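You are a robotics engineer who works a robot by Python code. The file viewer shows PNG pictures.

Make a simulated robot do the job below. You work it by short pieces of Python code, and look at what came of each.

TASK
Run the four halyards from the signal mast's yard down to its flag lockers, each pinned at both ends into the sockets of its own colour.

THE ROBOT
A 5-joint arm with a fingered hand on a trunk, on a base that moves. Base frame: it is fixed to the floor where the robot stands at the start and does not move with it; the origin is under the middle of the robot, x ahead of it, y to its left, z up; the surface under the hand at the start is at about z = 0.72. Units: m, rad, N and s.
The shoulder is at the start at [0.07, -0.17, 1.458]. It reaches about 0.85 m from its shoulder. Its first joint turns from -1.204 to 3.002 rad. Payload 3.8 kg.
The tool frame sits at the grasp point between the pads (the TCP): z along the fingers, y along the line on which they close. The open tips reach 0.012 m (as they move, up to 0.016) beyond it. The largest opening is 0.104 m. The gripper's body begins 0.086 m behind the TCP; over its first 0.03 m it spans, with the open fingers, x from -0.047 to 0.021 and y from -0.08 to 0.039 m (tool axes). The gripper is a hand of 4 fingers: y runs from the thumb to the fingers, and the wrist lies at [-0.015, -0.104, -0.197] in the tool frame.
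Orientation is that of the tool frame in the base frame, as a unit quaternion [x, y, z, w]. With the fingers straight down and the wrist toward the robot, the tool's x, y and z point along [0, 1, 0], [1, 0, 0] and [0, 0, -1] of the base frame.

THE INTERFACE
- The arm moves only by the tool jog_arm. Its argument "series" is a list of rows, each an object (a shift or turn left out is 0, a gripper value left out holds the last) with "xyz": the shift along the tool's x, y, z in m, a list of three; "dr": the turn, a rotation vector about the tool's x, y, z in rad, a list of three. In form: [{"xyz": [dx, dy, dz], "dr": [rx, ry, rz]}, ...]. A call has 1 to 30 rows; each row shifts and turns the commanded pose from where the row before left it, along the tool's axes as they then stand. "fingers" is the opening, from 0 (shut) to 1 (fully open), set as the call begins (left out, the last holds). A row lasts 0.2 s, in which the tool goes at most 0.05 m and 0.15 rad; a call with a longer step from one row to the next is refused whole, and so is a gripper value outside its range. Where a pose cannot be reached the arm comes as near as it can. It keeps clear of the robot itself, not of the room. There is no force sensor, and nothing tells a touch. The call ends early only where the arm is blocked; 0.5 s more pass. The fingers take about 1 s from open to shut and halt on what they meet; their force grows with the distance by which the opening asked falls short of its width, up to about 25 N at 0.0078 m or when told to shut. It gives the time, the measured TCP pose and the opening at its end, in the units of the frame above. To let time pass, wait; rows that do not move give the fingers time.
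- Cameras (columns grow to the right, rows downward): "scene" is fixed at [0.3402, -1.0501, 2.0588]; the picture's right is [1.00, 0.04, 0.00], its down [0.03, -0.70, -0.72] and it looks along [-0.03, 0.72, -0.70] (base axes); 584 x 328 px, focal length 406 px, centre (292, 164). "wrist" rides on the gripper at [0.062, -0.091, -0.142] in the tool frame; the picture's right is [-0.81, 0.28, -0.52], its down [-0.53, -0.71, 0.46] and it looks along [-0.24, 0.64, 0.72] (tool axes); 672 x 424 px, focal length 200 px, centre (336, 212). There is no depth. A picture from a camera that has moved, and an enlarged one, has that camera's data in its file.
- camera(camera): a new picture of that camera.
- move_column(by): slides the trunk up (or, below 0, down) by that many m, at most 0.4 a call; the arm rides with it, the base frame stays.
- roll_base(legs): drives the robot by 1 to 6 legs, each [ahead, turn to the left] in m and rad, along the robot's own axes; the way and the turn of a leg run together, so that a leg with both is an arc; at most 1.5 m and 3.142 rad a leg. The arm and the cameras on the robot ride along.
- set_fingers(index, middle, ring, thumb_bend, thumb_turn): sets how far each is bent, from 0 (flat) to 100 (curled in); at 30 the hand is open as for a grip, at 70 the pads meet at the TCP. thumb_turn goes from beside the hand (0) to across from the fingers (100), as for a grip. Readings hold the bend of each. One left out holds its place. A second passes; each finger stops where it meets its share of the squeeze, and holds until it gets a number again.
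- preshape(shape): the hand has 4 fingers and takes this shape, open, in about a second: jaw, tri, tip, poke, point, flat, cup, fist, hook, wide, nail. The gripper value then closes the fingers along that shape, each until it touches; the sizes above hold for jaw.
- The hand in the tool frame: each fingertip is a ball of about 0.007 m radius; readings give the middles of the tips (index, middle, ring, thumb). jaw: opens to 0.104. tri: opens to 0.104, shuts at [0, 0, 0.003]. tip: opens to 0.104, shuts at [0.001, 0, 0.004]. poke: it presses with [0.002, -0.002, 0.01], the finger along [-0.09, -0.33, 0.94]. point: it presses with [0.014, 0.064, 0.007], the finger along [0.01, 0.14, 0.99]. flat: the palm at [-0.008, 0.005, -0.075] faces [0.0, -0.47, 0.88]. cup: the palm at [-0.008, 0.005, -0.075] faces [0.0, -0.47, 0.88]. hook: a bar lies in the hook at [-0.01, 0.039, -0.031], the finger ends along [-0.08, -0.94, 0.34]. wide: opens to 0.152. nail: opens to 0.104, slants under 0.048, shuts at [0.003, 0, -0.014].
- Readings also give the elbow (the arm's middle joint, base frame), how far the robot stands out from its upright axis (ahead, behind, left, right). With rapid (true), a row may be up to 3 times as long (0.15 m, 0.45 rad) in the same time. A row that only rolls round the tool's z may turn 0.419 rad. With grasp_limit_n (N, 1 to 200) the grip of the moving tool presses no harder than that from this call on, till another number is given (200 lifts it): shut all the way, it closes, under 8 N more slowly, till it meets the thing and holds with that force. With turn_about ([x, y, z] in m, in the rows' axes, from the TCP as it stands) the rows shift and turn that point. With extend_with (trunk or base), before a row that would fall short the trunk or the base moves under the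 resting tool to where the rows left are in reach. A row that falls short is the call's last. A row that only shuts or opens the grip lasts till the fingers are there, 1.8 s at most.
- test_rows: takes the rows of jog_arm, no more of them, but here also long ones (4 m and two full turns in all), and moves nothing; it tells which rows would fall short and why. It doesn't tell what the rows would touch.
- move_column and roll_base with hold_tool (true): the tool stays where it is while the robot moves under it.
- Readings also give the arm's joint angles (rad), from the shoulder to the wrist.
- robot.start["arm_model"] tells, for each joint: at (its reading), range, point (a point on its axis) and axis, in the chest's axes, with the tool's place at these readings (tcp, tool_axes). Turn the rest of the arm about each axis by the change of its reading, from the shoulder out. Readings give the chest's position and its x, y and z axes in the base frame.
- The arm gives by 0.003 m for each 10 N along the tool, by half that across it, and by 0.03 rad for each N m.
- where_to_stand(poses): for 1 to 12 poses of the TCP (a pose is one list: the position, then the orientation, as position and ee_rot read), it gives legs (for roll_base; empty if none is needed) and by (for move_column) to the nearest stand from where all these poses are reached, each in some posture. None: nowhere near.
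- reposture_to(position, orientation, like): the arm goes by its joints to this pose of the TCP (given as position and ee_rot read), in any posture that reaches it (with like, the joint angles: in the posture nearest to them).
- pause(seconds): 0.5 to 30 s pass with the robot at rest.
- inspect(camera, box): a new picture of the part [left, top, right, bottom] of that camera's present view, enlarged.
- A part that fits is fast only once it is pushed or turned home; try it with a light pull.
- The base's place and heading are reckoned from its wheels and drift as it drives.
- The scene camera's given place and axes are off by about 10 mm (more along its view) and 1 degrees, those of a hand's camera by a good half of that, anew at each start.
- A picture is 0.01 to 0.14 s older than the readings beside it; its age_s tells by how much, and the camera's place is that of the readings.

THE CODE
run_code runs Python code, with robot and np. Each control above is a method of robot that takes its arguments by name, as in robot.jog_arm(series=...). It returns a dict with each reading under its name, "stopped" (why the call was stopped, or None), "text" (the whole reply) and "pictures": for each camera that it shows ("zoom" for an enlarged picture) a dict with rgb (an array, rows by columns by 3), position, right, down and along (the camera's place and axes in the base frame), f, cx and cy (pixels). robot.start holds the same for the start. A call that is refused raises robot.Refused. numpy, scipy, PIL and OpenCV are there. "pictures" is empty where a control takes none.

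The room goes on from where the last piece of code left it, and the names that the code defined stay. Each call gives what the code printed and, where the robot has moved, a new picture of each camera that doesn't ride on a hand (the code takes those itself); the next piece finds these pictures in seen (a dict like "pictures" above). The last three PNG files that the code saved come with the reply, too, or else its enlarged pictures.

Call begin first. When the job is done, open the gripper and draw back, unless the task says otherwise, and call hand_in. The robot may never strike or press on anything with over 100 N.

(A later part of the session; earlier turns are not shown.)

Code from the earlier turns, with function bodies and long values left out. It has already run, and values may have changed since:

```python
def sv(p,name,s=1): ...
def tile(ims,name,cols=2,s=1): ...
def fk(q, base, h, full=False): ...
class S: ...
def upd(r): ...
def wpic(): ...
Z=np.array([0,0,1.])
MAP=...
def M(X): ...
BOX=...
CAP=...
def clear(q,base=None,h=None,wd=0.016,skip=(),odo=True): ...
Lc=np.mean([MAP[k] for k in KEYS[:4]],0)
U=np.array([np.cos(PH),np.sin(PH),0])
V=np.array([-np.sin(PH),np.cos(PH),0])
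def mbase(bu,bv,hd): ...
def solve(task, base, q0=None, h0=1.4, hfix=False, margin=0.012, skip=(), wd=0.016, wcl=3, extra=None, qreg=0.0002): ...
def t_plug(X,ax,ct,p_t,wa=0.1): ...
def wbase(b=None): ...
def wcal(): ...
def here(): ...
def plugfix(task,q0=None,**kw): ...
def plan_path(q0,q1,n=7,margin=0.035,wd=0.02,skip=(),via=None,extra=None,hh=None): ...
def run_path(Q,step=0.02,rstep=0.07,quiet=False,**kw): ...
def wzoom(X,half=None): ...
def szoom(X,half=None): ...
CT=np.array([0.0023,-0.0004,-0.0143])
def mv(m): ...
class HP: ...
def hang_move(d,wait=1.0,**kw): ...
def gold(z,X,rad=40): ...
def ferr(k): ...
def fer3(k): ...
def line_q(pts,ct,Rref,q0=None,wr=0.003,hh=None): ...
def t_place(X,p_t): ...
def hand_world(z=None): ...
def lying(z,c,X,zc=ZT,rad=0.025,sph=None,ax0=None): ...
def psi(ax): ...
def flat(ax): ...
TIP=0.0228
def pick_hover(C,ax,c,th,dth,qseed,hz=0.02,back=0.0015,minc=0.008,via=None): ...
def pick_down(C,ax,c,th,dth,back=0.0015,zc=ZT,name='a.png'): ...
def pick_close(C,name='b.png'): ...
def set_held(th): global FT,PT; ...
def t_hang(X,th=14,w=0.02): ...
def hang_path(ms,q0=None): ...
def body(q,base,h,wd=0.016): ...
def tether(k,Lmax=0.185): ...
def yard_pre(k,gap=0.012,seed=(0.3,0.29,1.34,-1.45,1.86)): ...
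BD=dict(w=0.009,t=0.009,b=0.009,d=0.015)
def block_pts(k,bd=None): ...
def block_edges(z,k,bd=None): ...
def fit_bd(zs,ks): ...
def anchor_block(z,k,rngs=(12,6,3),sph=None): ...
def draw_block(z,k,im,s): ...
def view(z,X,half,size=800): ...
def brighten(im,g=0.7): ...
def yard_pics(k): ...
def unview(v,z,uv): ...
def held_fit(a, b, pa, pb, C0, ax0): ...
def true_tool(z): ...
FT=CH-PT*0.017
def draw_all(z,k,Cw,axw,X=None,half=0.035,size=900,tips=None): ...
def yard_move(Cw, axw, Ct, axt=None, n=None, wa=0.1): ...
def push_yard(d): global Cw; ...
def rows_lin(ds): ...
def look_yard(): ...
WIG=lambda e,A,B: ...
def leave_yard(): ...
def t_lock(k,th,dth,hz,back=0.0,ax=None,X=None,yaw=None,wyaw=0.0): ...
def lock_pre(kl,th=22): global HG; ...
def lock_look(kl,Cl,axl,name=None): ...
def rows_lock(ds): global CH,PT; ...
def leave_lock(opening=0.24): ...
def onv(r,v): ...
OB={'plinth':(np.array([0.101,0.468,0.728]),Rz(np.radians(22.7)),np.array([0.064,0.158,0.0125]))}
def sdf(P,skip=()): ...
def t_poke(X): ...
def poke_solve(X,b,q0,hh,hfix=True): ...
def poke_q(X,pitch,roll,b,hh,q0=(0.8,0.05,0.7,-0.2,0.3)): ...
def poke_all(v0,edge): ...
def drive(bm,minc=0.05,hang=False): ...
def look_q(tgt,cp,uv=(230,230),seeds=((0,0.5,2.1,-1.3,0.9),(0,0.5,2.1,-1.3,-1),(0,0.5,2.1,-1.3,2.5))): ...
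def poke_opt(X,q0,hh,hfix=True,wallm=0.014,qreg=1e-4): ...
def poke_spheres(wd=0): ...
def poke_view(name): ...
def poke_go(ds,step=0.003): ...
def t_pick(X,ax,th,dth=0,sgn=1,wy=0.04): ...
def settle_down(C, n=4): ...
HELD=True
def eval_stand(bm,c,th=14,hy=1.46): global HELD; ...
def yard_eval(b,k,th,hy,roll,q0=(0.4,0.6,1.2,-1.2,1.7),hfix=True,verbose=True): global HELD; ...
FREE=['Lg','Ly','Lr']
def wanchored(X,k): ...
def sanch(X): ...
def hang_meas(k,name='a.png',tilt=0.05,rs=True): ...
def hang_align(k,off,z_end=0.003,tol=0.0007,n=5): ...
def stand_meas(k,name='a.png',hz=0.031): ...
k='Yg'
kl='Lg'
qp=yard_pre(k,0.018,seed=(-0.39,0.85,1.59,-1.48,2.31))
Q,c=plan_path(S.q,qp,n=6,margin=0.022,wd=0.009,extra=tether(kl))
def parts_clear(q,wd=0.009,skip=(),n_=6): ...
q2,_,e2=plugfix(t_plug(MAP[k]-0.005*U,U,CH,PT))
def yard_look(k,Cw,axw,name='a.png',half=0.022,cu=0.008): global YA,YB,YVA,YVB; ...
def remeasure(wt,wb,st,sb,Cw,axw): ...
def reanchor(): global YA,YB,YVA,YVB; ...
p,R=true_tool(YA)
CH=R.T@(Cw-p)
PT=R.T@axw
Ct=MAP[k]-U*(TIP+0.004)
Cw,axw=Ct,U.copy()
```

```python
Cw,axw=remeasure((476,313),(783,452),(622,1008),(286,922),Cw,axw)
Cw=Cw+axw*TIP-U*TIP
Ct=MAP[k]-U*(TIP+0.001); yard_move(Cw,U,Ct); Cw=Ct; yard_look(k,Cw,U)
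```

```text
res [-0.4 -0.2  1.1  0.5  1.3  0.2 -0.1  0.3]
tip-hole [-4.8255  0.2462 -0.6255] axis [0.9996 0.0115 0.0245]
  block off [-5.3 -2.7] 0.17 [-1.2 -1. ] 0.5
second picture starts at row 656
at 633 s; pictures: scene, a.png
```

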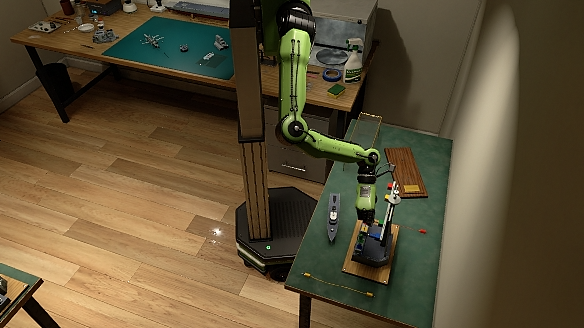

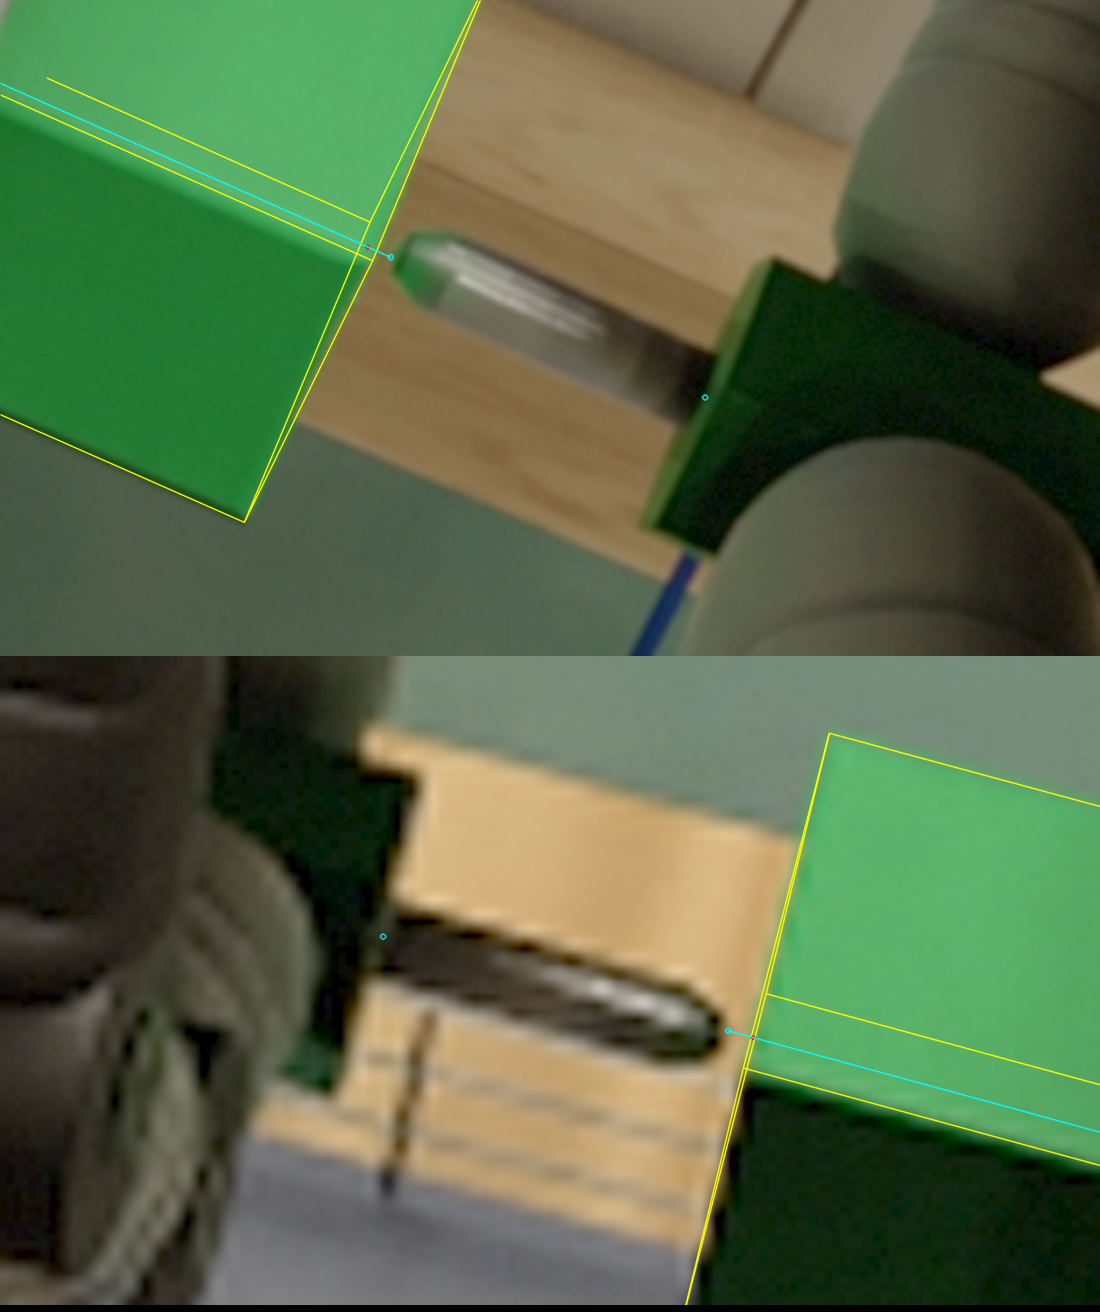

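```python
ims=push_yard(0.0045); ims+=push_yard(0.0055); tile(ims,'a.png')
```

```text
block off [-2.8 -4.4] 0.39 [-1.3 -1.1] 0.47
cmd depth 3.5 [ 0.0287 -0.0633  0.9505] 0.0056 [ 0.0043  0.0092 -0.0132  0.0023 -0.0127 -0.015 ]
  block off [-0.  -2.4] 0.25 [-0.9 -1. ] 0.42
cmd depth 9.0 [ 0.0339 -0.0643  0.9507] 0.0061 [ 0.0043  0.0092 -0.0132  0.0015 -0.0122 -0.0152]
at 635 s; pictures: scene, a.png
```

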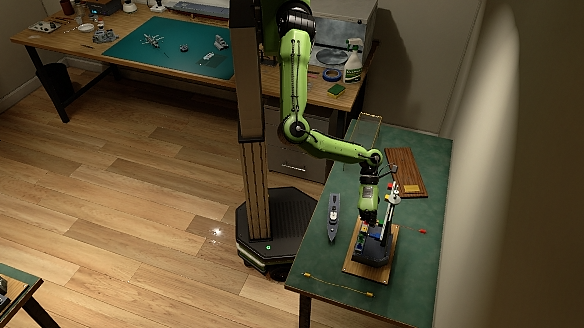

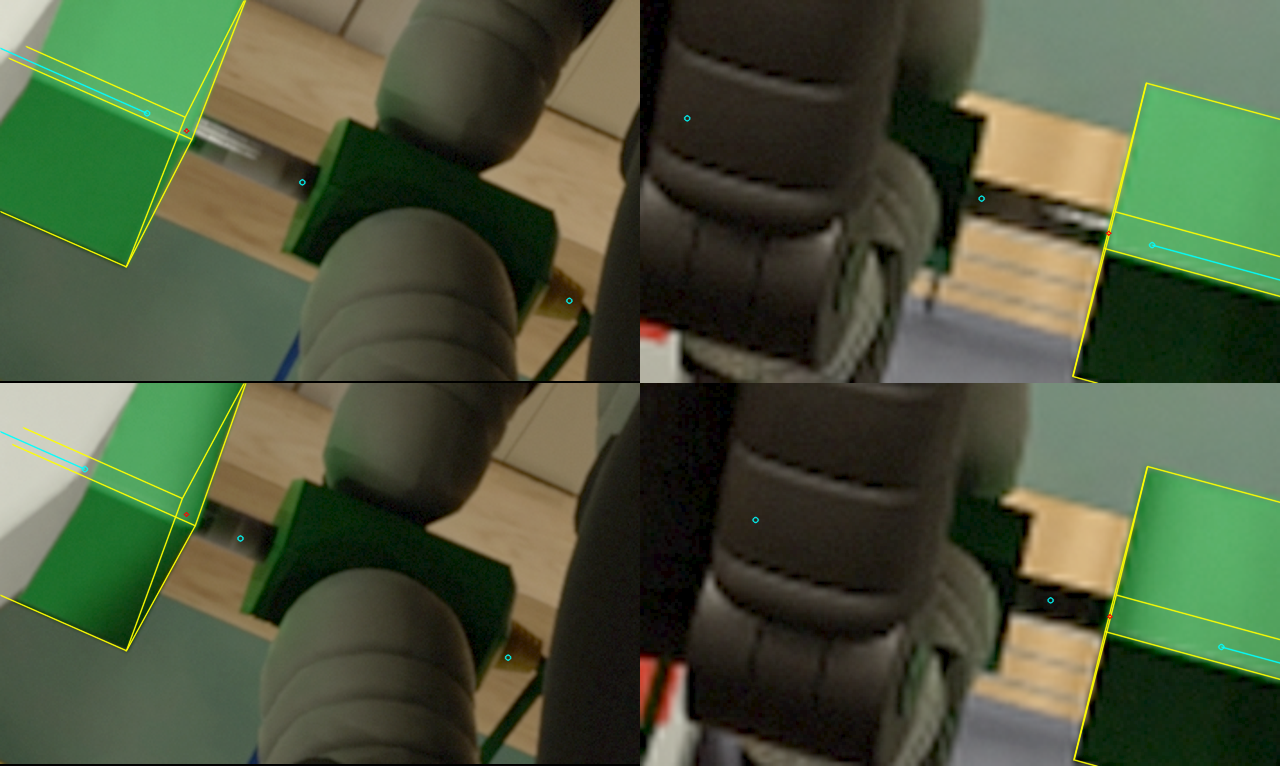

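```python
def regrip(relax=0.002,back=0.0035,out=0.0022,opening=0.18):
    upd(robot.jog_arm(series=rows_lin([-U*relax]))); upd(robot.jog_arm(series=[{}]*3,fingers=opening,grasp_limit_n=200))
    p,R=here(); wv=R[:,2]-U*(R[:,2]@U); wv/=np.linalg.norm(wv)
    upd(robot.jog_arm(series=rows_lin([(wv*out-U*back)/2]*2))); ims=look_yard()
    upd(robot.jog_arm(series=[{}]*4,fingers=0.0,grasp_limit_n=200)); return ims
upd(robot.jog_arm(series=rows_lin([U*0.001]+WIG(0.0008,V,Z))))
ims=regrip()
upd(robot.jog_arm(series=rows_lin([U*0.002]*3+WIG(0.001,V,Z)))); ims+=look_yard(); tile(ims,'a.png'); print(parts_clear(S.q,skip=(k,)))
```

```text
block off [-7.5 -2.2] 0.28 [-1.3 -1. ] 0.53
[ 0.0289 -0.0626  0.9485] [-0.298  0.829  1.496 -1.433  2.234] 0.0184 [ 0.0031  0.0176 -0.0129  0.0023 -0.0176 -0.0146]
  block off [8.1 5.1] 0.14 [-1.1 -1. ] 0.46
[ 0.0335 -0.0631  0.9489] [-0.288  0.827  1.485 -1.426  2.231] 0.0051 [ 0.0034  0.0094 -0.0131  0.001  -0.0134 -0.0146]
[('Yb', 4, 0.015), ('plugYb', 4, 0.015), ('yard', 3, 0.022), ('ant-0.08', 1, 0.024), ('cordb', 3, 0.024), ('strR', 0, 0.025)]
at 645 s; pictures: scene, a.png
```

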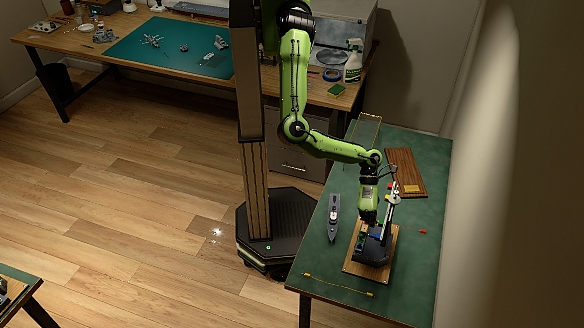

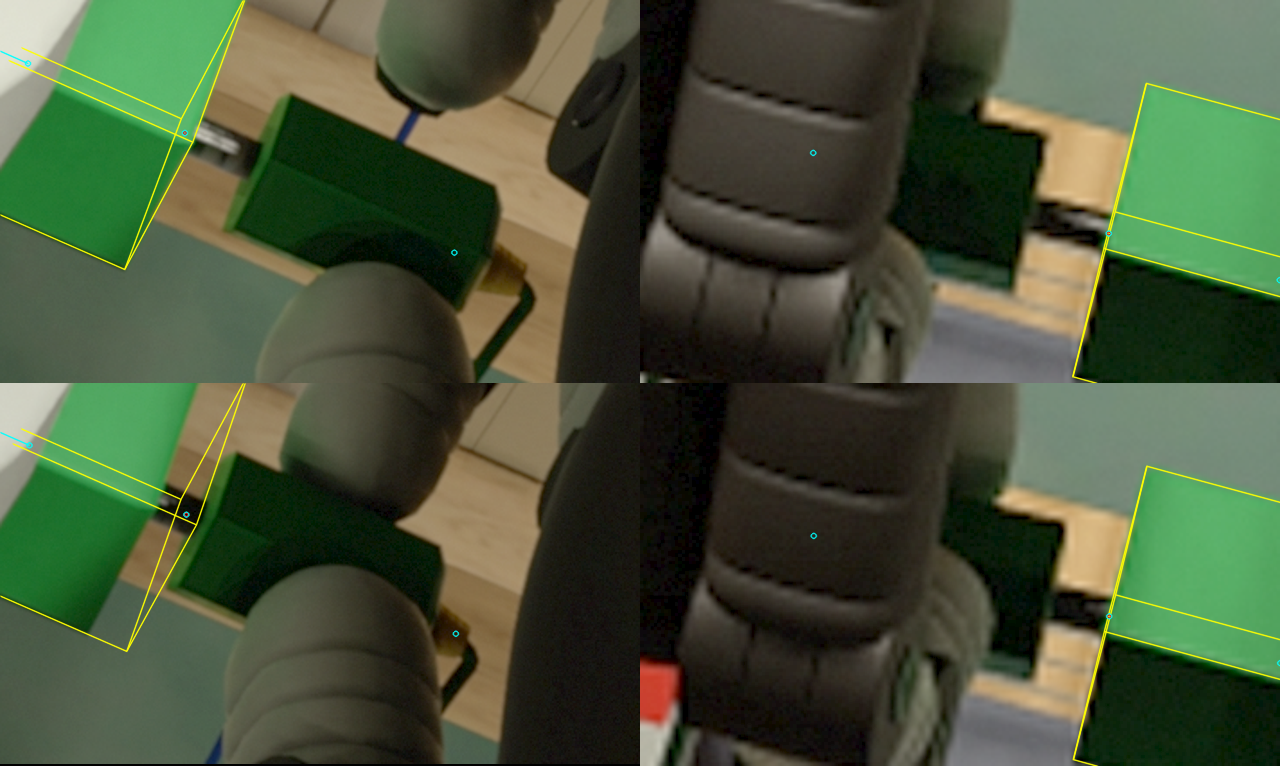

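```python
upd(robot.jog_arm(series=rows_lin([U*0.0015]*2+WIG(0.0012,V,Z)))); ims=look_yard()
upd(robot.jog_arm(series=rows_lin([U*0.001]*2+WIG(0.0012,V,Z)))); ims+=look_yard(); tile(ims,'a.png'); print(parts_clear(S.q,skip=(k,)))
```

```text
block off [-4.3 -6.9] 0.32 [-0.6 -0.6] 0.38
[ 0.0369 -0.0635  0.9496] [-0.276  0.826  1.475 -1.422  2.217] 0.0052 [ 0.0042  0.0077 -0.0125  0.0021 -0.0124 -0.0154]
  block off [ -1.  -10.3] 0.47 [-1.2 -0.7] 0.44
[ 0.0385 -0.0627  0.9489] [-0.269  0.824  1.468 -1.421  2.21 ] 0.0054 [ 0.0042  0.0077 -0.0125  0.0021 -0.0124 -0.0154]
[('Yb', 3, 0.011), ('plugYb', 4, 0.014), ('yard', 3, 0.017), ('ant-0.08', 1, 0.019), ('strR', 0, 0.021), ('ant-0.04', 9, 0.021)]
at 650 s; pictures: scene, a.png
```

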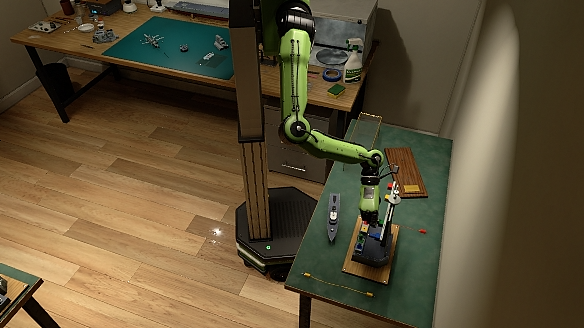

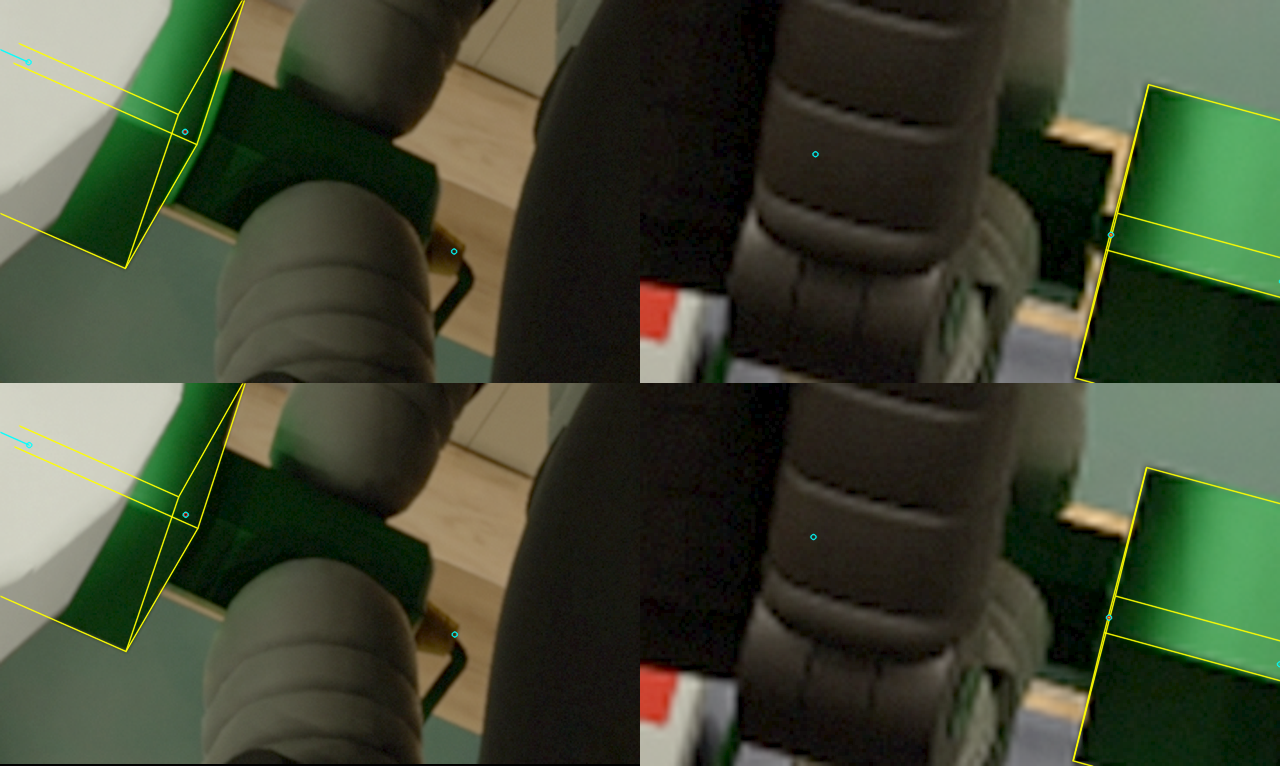

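```python
import inspect as _i
names=[n for n,v in globals().items() if callable(v) and getattr(v,'__module__',None) in (None,'__main__',__name__) and not n.startswith('_')]
print(names)
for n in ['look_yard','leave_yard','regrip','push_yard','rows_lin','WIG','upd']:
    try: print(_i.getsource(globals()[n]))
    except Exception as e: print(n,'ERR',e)
```

```text
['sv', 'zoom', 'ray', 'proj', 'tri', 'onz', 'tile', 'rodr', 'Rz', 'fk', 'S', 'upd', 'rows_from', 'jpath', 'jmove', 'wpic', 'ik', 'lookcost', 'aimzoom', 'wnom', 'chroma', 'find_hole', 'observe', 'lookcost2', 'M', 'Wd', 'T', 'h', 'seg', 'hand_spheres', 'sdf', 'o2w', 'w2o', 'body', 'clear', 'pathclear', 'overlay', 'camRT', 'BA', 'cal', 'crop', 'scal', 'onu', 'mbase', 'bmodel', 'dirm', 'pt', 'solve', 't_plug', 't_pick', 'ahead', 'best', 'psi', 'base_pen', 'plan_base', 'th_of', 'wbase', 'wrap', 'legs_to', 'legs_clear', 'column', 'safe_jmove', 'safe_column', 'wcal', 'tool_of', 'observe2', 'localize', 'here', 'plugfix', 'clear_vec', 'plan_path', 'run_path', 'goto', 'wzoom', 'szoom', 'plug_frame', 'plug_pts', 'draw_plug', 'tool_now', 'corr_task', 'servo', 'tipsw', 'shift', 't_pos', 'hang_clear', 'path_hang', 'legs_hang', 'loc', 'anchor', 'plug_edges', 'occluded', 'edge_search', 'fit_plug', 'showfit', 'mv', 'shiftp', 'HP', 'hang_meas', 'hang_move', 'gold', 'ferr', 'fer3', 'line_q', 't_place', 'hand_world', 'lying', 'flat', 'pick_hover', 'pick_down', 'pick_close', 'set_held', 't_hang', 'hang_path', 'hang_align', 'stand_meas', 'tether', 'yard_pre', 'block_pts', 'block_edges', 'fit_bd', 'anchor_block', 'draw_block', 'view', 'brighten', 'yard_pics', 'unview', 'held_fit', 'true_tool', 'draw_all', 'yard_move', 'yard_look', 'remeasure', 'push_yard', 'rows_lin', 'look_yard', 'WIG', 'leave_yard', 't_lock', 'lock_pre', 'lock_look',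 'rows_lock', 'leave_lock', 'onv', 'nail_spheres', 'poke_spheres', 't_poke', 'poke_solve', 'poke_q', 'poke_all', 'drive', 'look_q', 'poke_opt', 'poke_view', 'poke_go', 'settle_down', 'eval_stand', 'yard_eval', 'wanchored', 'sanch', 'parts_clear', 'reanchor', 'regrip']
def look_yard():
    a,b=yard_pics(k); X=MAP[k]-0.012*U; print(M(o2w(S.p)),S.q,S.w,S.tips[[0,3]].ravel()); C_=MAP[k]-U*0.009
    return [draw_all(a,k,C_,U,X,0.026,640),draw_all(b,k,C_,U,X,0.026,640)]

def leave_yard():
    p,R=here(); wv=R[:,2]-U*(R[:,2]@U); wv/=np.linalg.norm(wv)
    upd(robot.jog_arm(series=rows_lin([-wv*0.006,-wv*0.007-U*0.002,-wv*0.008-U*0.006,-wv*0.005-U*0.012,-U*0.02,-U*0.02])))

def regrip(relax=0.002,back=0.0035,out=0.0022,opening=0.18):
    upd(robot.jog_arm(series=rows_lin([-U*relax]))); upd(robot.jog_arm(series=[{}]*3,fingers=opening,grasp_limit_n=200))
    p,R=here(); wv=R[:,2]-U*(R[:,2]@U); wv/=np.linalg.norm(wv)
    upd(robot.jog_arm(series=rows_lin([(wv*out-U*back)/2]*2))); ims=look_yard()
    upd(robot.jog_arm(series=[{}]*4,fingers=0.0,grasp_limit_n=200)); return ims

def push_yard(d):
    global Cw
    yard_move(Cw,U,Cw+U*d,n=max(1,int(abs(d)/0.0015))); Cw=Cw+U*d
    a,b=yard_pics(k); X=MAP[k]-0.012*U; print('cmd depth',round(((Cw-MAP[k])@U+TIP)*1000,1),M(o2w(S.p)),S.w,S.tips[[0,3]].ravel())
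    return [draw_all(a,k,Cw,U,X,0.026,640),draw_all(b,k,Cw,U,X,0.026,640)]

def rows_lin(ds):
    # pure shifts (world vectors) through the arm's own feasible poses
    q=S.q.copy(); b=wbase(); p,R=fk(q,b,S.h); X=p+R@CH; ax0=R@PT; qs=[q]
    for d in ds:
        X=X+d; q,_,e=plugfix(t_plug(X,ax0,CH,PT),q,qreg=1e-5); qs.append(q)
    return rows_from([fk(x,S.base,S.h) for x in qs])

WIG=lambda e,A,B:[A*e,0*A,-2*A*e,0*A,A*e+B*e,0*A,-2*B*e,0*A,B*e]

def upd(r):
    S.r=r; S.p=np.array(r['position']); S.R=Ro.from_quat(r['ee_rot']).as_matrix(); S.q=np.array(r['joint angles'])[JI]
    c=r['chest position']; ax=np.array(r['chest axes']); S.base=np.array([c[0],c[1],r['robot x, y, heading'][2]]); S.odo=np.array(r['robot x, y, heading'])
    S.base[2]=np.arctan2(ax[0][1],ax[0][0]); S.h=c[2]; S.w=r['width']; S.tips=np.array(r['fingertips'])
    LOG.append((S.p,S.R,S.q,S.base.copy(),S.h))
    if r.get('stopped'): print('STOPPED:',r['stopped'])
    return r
at 650 s; pictures: none, as the robot has not moved
```

```python
print(k,kl,HELD,FREE); print(BOX); print(CAP); print(type(OB), OB if len(str(OB))<1500 else list(OB)[:30])
ims=look_yard(); sv(tile(ims),'a.png') if 'name' in _i.signature(sv).parameters else None
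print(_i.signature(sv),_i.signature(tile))
```

```text
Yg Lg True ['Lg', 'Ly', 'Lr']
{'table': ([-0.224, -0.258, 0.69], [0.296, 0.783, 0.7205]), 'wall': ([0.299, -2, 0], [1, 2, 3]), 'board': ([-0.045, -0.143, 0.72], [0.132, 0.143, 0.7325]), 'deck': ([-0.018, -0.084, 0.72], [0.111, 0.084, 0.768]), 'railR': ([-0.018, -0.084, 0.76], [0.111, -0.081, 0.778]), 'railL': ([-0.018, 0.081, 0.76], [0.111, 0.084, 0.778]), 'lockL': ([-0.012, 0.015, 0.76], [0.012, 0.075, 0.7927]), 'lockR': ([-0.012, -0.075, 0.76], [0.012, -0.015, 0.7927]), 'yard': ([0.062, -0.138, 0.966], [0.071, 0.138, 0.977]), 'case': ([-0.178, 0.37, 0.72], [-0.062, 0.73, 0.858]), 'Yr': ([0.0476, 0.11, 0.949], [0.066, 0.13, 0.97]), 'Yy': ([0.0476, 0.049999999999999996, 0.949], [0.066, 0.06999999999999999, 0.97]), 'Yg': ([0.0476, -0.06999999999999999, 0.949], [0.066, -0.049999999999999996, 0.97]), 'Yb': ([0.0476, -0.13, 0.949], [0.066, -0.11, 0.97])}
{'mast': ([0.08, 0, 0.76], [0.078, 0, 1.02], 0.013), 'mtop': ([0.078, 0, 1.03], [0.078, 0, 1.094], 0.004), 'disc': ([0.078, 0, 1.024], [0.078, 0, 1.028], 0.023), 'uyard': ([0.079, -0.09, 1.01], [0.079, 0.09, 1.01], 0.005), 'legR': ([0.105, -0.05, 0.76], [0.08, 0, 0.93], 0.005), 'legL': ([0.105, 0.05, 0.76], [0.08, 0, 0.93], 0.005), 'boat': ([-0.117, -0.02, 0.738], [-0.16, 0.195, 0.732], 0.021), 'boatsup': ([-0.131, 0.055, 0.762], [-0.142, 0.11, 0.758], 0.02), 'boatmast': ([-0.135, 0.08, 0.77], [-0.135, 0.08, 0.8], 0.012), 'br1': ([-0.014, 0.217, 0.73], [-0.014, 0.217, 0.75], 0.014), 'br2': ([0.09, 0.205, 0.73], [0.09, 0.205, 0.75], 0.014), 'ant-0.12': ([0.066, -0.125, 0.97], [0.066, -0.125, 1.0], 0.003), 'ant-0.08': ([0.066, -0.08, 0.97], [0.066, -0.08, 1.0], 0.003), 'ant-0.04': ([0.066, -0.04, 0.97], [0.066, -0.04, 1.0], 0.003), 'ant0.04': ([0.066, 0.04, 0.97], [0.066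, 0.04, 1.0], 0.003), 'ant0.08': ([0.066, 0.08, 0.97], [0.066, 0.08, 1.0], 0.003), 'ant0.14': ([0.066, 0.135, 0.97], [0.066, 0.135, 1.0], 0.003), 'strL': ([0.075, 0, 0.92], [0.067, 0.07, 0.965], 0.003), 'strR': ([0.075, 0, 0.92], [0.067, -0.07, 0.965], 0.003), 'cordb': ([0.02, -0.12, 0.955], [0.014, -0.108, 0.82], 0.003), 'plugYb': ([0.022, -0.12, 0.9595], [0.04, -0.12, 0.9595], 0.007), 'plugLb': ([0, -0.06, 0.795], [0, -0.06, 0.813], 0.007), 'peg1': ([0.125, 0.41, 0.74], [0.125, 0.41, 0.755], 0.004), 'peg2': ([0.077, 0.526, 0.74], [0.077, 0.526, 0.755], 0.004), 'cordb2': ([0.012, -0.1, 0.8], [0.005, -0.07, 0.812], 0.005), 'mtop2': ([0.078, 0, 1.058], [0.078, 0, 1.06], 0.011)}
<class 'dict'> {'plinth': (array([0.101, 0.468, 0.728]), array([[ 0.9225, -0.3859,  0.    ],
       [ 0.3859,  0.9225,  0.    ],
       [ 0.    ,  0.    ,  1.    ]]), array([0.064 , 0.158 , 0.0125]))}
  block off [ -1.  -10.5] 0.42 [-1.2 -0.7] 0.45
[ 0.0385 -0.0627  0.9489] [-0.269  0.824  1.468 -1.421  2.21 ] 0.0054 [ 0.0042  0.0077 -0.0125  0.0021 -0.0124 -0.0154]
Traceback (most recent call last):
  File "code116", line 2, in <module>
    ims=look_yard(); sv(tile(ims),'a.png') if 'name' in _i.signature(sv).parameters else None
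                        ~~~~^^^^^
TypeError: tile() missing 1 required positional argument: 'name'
at 650 s; pictures: 958_zoom.png, 959_zoom.png
```

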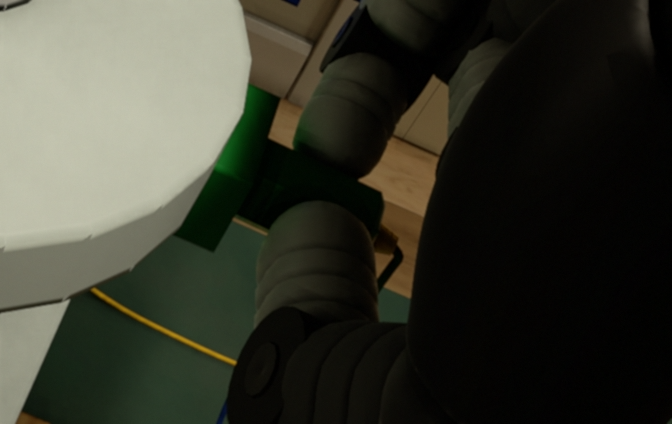

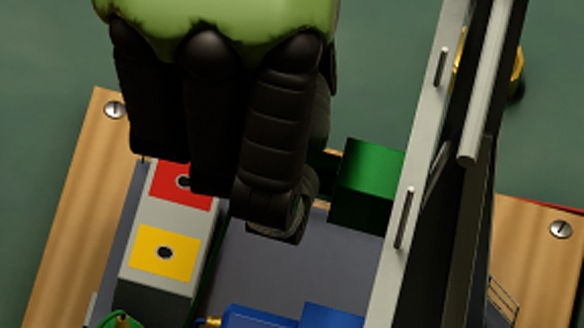

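```python
upd(robot.jog_arm(series=rows_lin([U*0.001]+WIG(0.001,V,Z))))
ims=look_yard()
upd(robot.jog_arm(series=rows_lin([-U*0.002,-U*0.002])))
ims+=look_yard()
tile(ims,'a.png',cols=2)
```

```text
block off [ -1.4 -10.5] 0.48 [-1.2 -0.7] 0.4
[ 0.0386 -0.063   0.949 ] [-0.269  0.824  1.466 -1.419  2.21 ] 0.0051 [ 0.0042  0.0077 -0.0125  0.0021 -0.0124 -0.0154]
  block off [-2.6 -8.4] 0.39 [-1.2 -0.7] 0.42
[ 0.0384 -0.0627  0.9491] [-0.278  0.827  1.477 -1.424  2.217] 0.005 [ 0.0042  0.0077 -0.0125  0.0035 -0.0123 -0.0146]
at 652 s; pictures: scene, a.png
```

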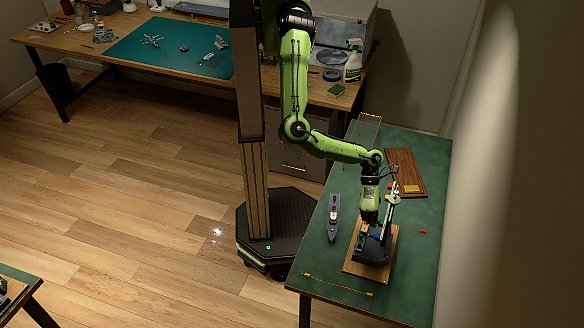

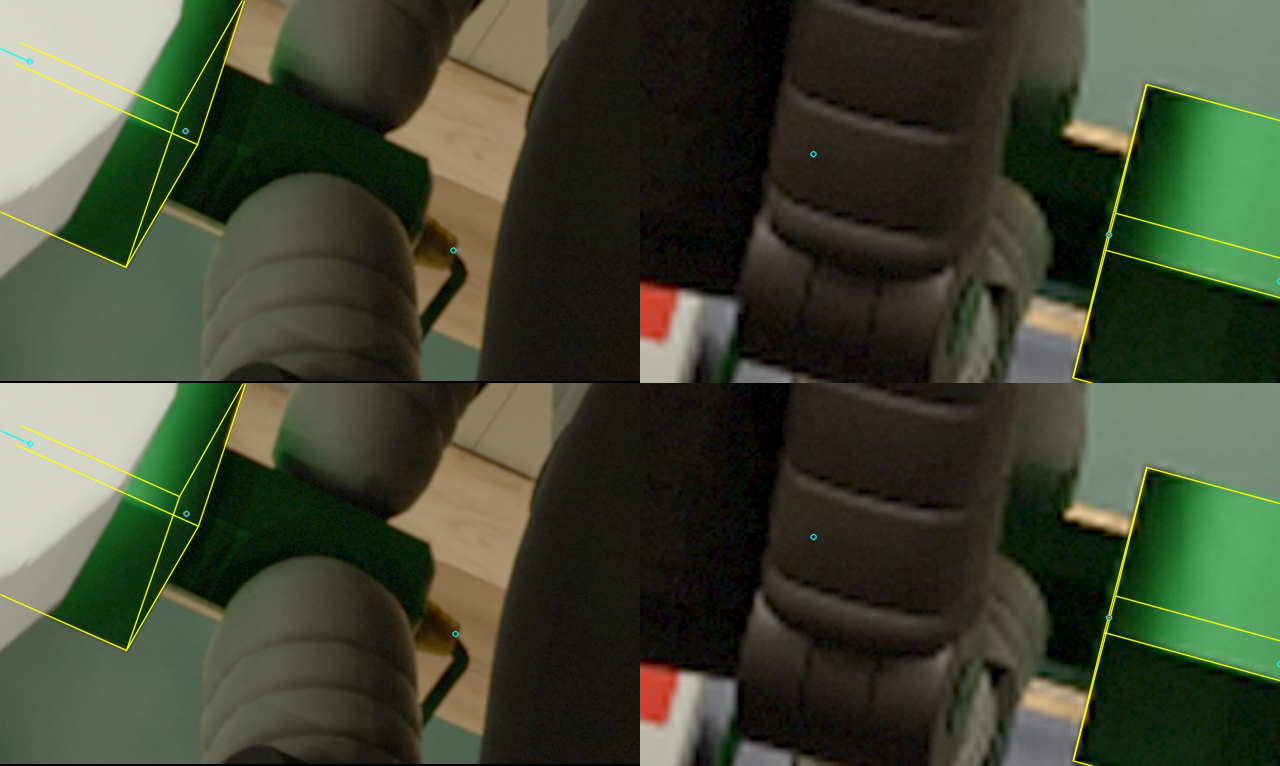

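```python
upd(robot.jog_arm(series=rows_lin([-U*0.0015])))
ims=look_yard()
upd(robot.jog_arm(series=rows_lin([-U*0.0015])))
ims+=look_yard()
tile(ims,'a.png',cols=2)
```

```text
block off [-10.4  -3.8] 0.58 [-0.9 -0.7] 0.45
[ 0.0368 -0.0633  0.9488] [-0.284  0.829  1.484 -1.424  2.222] 0.0052 [ 0.0042  0.0077 -0.0125  0.0035 -0.0123 -0.0146]
  block off [-9.8  2.3] 0.3 [-0.8 -0.8] 0.51
[ 0.0356 -0.062   0.9501] [-0.29   0.829  1.487 -1.426  2.227] 0.0048 [ 0.004   0.0083 -0.0141  0.0038 -0.0129 -0.0139]
at 654 s; pictures: scene, a.png
```

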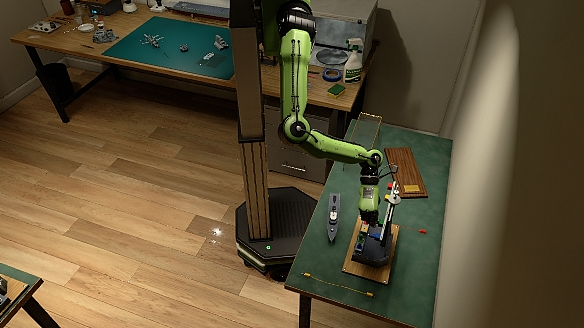

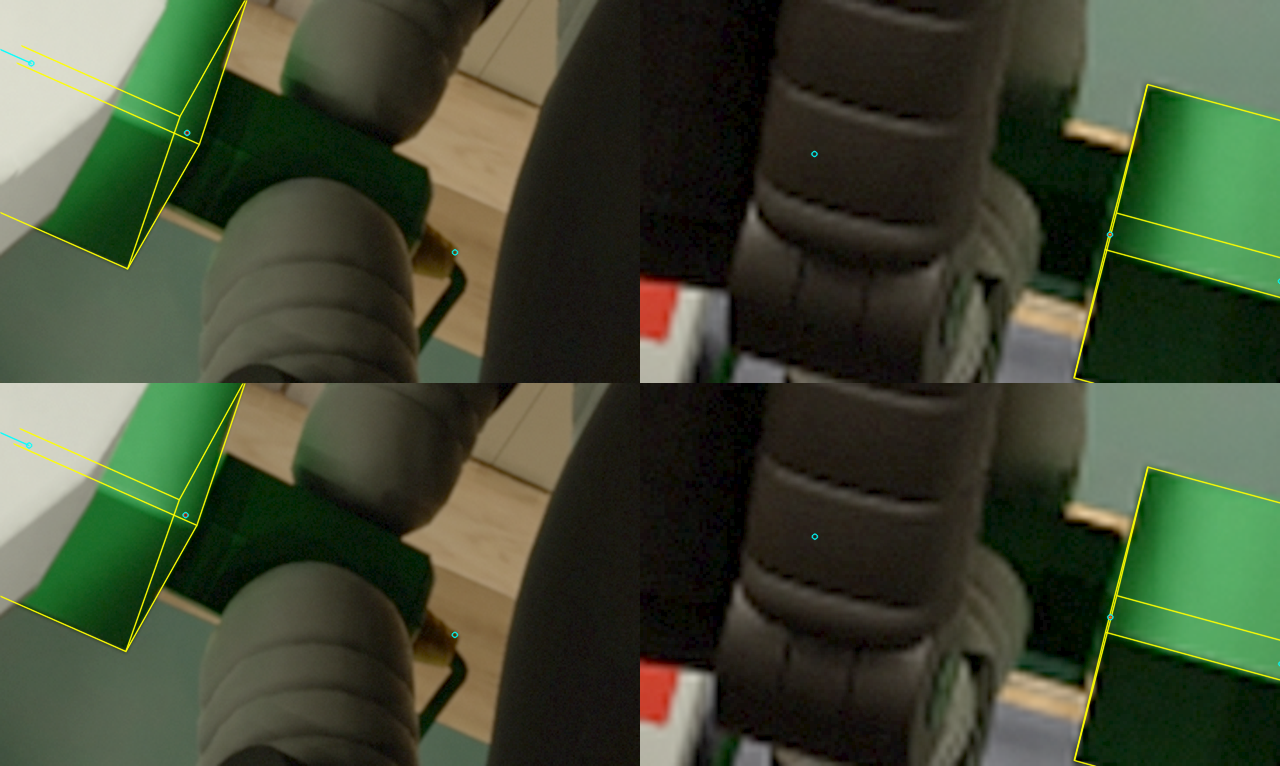

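```python
upd(robot.jog_arm(series=rows_lin([U*0.002])))
upd(robot.jog_arm(series=[{}]*3,fingers=0.2)); HELD=False
ims=look_yard(); tile(ims,'a.png',cols=2)
print(parts_clear(S.q,wd=0.021,skip=(k,)))
p,R=here(); print([np.round([R[:,i]@U,R[:,i]@V,R[2,i]],2) for i in range(3)])
wv=R[:,2]-U*(R[:,2]@U); wv/=np.linalg.norm(wv)
q=S.q.copy(); b=wbase(); X=p+R@CH; ax0=R@PT
for d in [-wv*0.006,-wv*0.007-U*0.002,-wv*0.008-U*0.006,-wv*0.005-U*0.012,-U*0.02,-U*0.02]:
    X=X+d; q,_,e=plugfix(t_plug(X,ax0,CH,PT),q,qreg=1e-5); print(q,round(e,4),parts_clear(q,wd=0.021,n_=4))
```

```text
block off [-9.2 -5.4] 0.38 [-0.5 -0.5] 0.47
[ 0.037  -0.0648  0.9481] [-0.281  0.827  1.475 -1.421  2.222] 0.0214 [ 0.0035  0.0184 -0.0131  0.0026 -0.0188 -0.0151]
[('Yb', 3, 0.009), ('plugYb', 3, 0.011), ('yard', 3, 0.018), ('ant-0.08', 0, 0.021), ('ant-0.12', 4, 0.022), ('cordb', 3, 0.022)]
[array([0.97, 0.05, 0.24]), array([ 0.01, -0.99,  0.17]), array([ 0.24, -0.16, -0.96])]
[-0.2864  0.8354  1.4965 -1.4433  2.2246] 0.0 [('Yg', 8, 0.007), ('Yb', 3, 0.013), ('plugYb', 3, 0.017), ('yard', 2, 0.019)]
[-0.2997  0.8465  1.5276 -1.4715  2.2326] 0.0 [('Yg', 8, 0.01), ('Yb', 2, 0.02), ('yard', 1, 0.021), ('ant-0.08', 1, 0.022)]
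[-0.3279  0.862   1.5742 -1.5077  2.2515] 0.0 [('Yg', 8, 0.018), ('ant-0.08', 1, 0.028), ('yard', 10, 0.028), ('Yb', 2, 0.029)]
[-0.3752  0.8778  1.6281 -1.5391  2.2857] 0.0 [('Yg', 8, 0.031), ('plugYb', 2, 0.036), ('ant-0.08', 1, 0.04), ('Yb', 2, 0.04)]
[-0.4471  0.8918  1.6874 -1.5582  2.3406] 0.0 [('plugYb', 2, 0.042), ('cordb', 2, 0.048), ('Yg', 8, 0.049), ('Yb', 2, 0.055)]
[-0.5181  0.9054  1.7429 -1.5734  2.3963] 0.0 [('plugYb', 2, 0.054), ('cordb', 2, 0.059), ('Yg', 8, 0.068), ('Yb', 2, 0.073)]
at 656 s; pictures: scene, a.png
```

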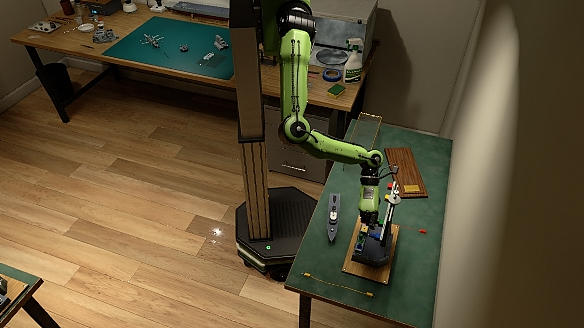

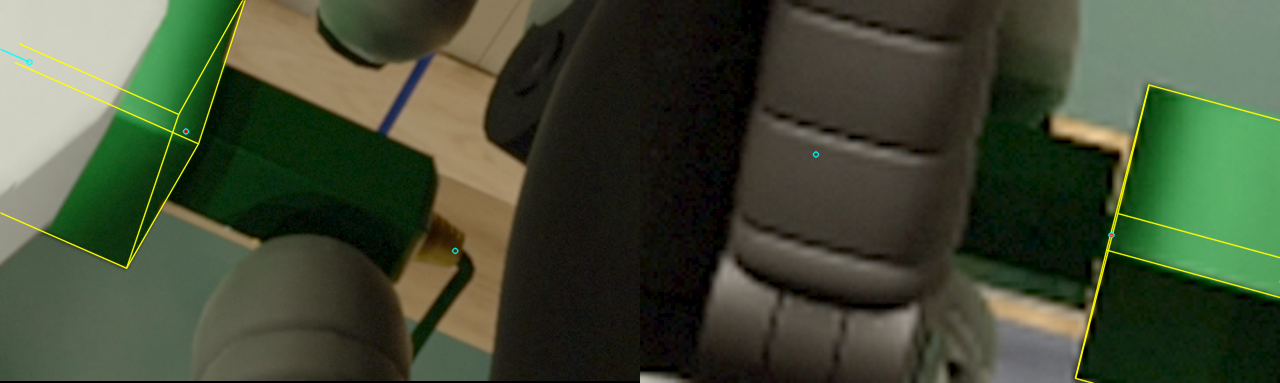

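```python
leave_yard()
a=szoom(MAP['Yg']-U*0.008,16); b=szoom(MAP['Yb']-U*0.008,16); c=szoom(MAP['Lg']+Z*0.02,30); d=wzoom(MAP['Yg']-U*0.008)
tile([brighten(x['rgb'],0.6) for x in (a,b,c,d)],'a.png',cols=2)
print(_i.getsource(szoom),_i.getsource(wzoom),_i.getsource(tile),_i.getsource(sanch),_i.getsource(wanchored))
```

```text
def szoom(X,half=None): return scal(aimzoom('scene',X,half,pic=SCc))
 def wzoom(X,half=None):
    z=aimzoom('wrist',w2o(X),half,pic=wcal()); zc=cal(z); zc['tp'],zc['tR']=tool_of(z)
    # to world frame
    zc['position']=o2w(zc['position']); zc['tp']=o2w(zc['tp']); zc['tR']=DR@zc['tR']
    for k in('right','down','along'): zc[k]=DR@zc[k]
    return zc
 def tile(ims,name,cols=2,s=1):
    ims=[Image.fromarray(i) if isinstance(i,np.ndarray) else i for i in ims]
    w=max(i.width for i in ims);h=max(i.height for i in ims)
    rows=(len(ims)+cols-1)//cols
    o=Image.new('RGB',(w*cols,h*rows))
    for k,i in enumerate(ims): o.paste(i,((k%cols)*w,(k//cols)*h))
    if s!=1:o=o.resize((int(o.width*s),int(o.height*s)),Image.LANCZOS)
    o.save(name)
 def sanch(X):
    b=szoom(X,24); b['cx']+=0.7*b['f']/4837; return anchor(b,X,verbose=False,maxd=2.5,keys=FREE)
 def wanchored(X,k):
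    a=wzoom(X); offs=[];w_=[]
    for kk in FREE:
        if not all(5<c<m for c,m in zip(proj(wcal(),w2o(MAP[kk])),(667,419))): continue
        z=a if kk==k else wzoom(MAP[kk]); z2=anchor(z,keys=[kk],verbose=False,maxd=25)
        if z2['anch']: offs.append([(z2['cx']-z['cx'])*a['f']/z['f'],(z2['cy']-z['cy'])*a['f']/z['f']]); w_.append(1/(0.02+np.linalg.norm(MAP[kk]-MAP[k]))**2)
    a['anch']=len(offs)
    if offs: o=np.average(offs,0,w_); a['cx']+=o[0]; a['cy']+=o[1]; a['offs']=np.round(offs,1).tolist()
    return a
at 658 s; pictures: scene, a.png
```

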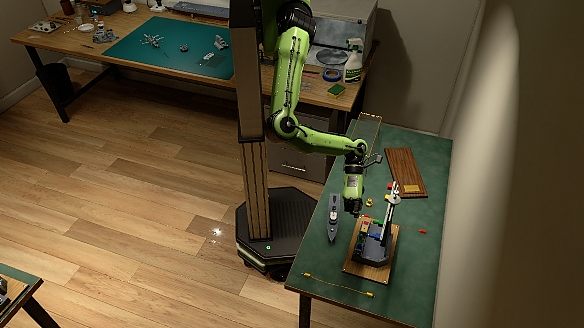

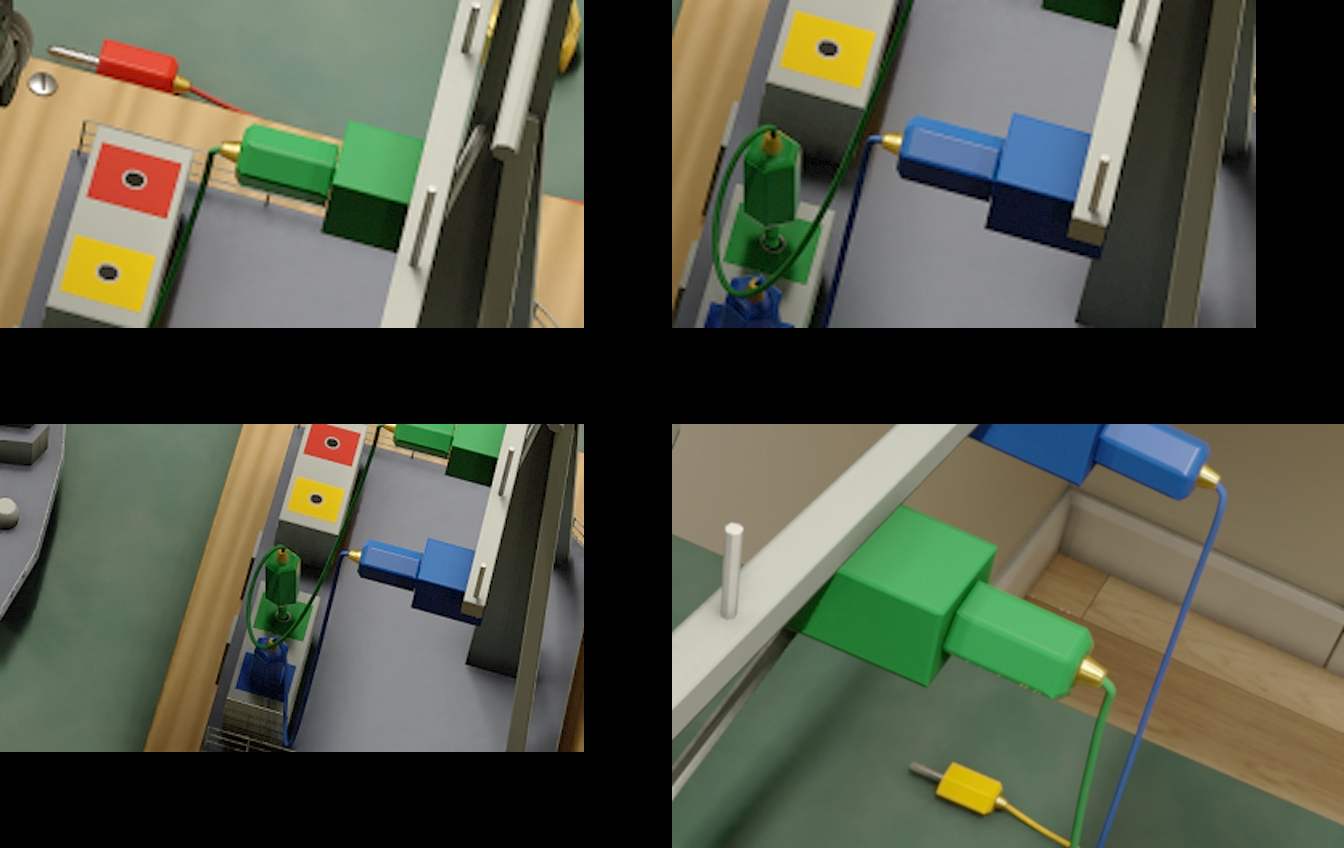

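```python
CAP['plugYg']=([0.022,-0.06,0.9595],[0.04,-0.06,0.9595],0.007)
CAP['cordg']=([0.019,-0.06,0.955],[0.008,-0.055,0.83],0.003)
a=wzoom(MAP['Lg']+Z*0.02); b=szoom(MAP['Lg']+Z*0.02,16)
tile([brighten(x['rgb'],0.6) for x in (a,b)],'a.png',cols=2,s=1.3)
for bm in [(-0.56,0.17,-6),(-0.56,0.25,-12),(-0.56,0.10,11),(-0.52,0.30,-20),(-0.56,0.05,0)]:
    b=mbase(*bm); HELD=False
    q,hh,e=solve(t_lock('Lg',22,1,0.012),b,[-0.1,0.1,1.4,-0.1,-1.1],h0=1.36,wcl=0); R=fk(q,b,hh)[1]
    P,r=body(q,b,hh,0.024); D,n=sdf(M(P),('lockL','lockR')); D=D-r[:,None]; dm=D.min(0)
    print(bm,q,round(hh,3),round(e,4),'y at',round(psi(R[:,1])),'z',np.round([R[:,2]@U,R[:,2]@V,R[2,2]],2),[(n[j],int(D[:,j].argmin()),round(float(dm[j]),3)) for j in np.argsort(dm)[:5]])
```

```text
(-0.56, 0.17, -6) [ 0.0547 -0.0973  1.2643 -0.0538 -1.4157] 1.324 0.0 y at 47 z [ 0.67 -0.63 -0.38] [('plugLb', 8, 0.007), ('cordb2', 9, 0.021), ('cordg', 19, 0.022), ('deck', 2, 0.03), ('railR', 10, 0.031)]
(-0.56, 0.25, -12) [ 0.1305 -0.0616  1.2176 -0.0808 -1.3789] 1.313 0.0 y at 40 z [ 0.6  -0.7  -0.38] [('plugLb', 8, 0.01), ('cordg', 19, 0.022), ('cordb2', 8, 0.023), ('boatsup', 26, 0.026), ('mast', 4, 0.029)]
(-0.56, 0.1, 11) [-0.087   0.0921  1.3665 -0.0104 -1.2206] 1.338 0.0 y at 60 z [ 0.81 -0.45 -0.38] [('plugLb', 9, 0.002), ('cordb2', 9, 0.014), ('cordg', 19, 0.022), ('railR', 10, 0.026), ('deck', 2, 0.03)]
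(-0.52, 0.3, -20) [ 0.1201 -0.1078  1.217  -0.0726 -1.4261] 1.315 0.0 y at 33 z [ 0.51 -0.77 -0.38] [('plugLb', 8, 0.012), ('boatsup', 26, 0.013), ('boatmast', 26, 0.018), ('cordg', 19, 0.022), ('mast', 4, 0.023)]
(-0.56, 0.05, 0) [ 0.3893 -0.13    0.25    0.5988 -1.4086] 1.438 0.0132 y at 55 z [ 0.75 -0.51 -0.42] [('plugLb', 8, -0.003), ('cordg', 19, 0.009), ('cordb2', 8, 0.009), ('railR', 10, 0.021), ('deck', 9, 0.03)]
at 658 s; pictures: a.png
```

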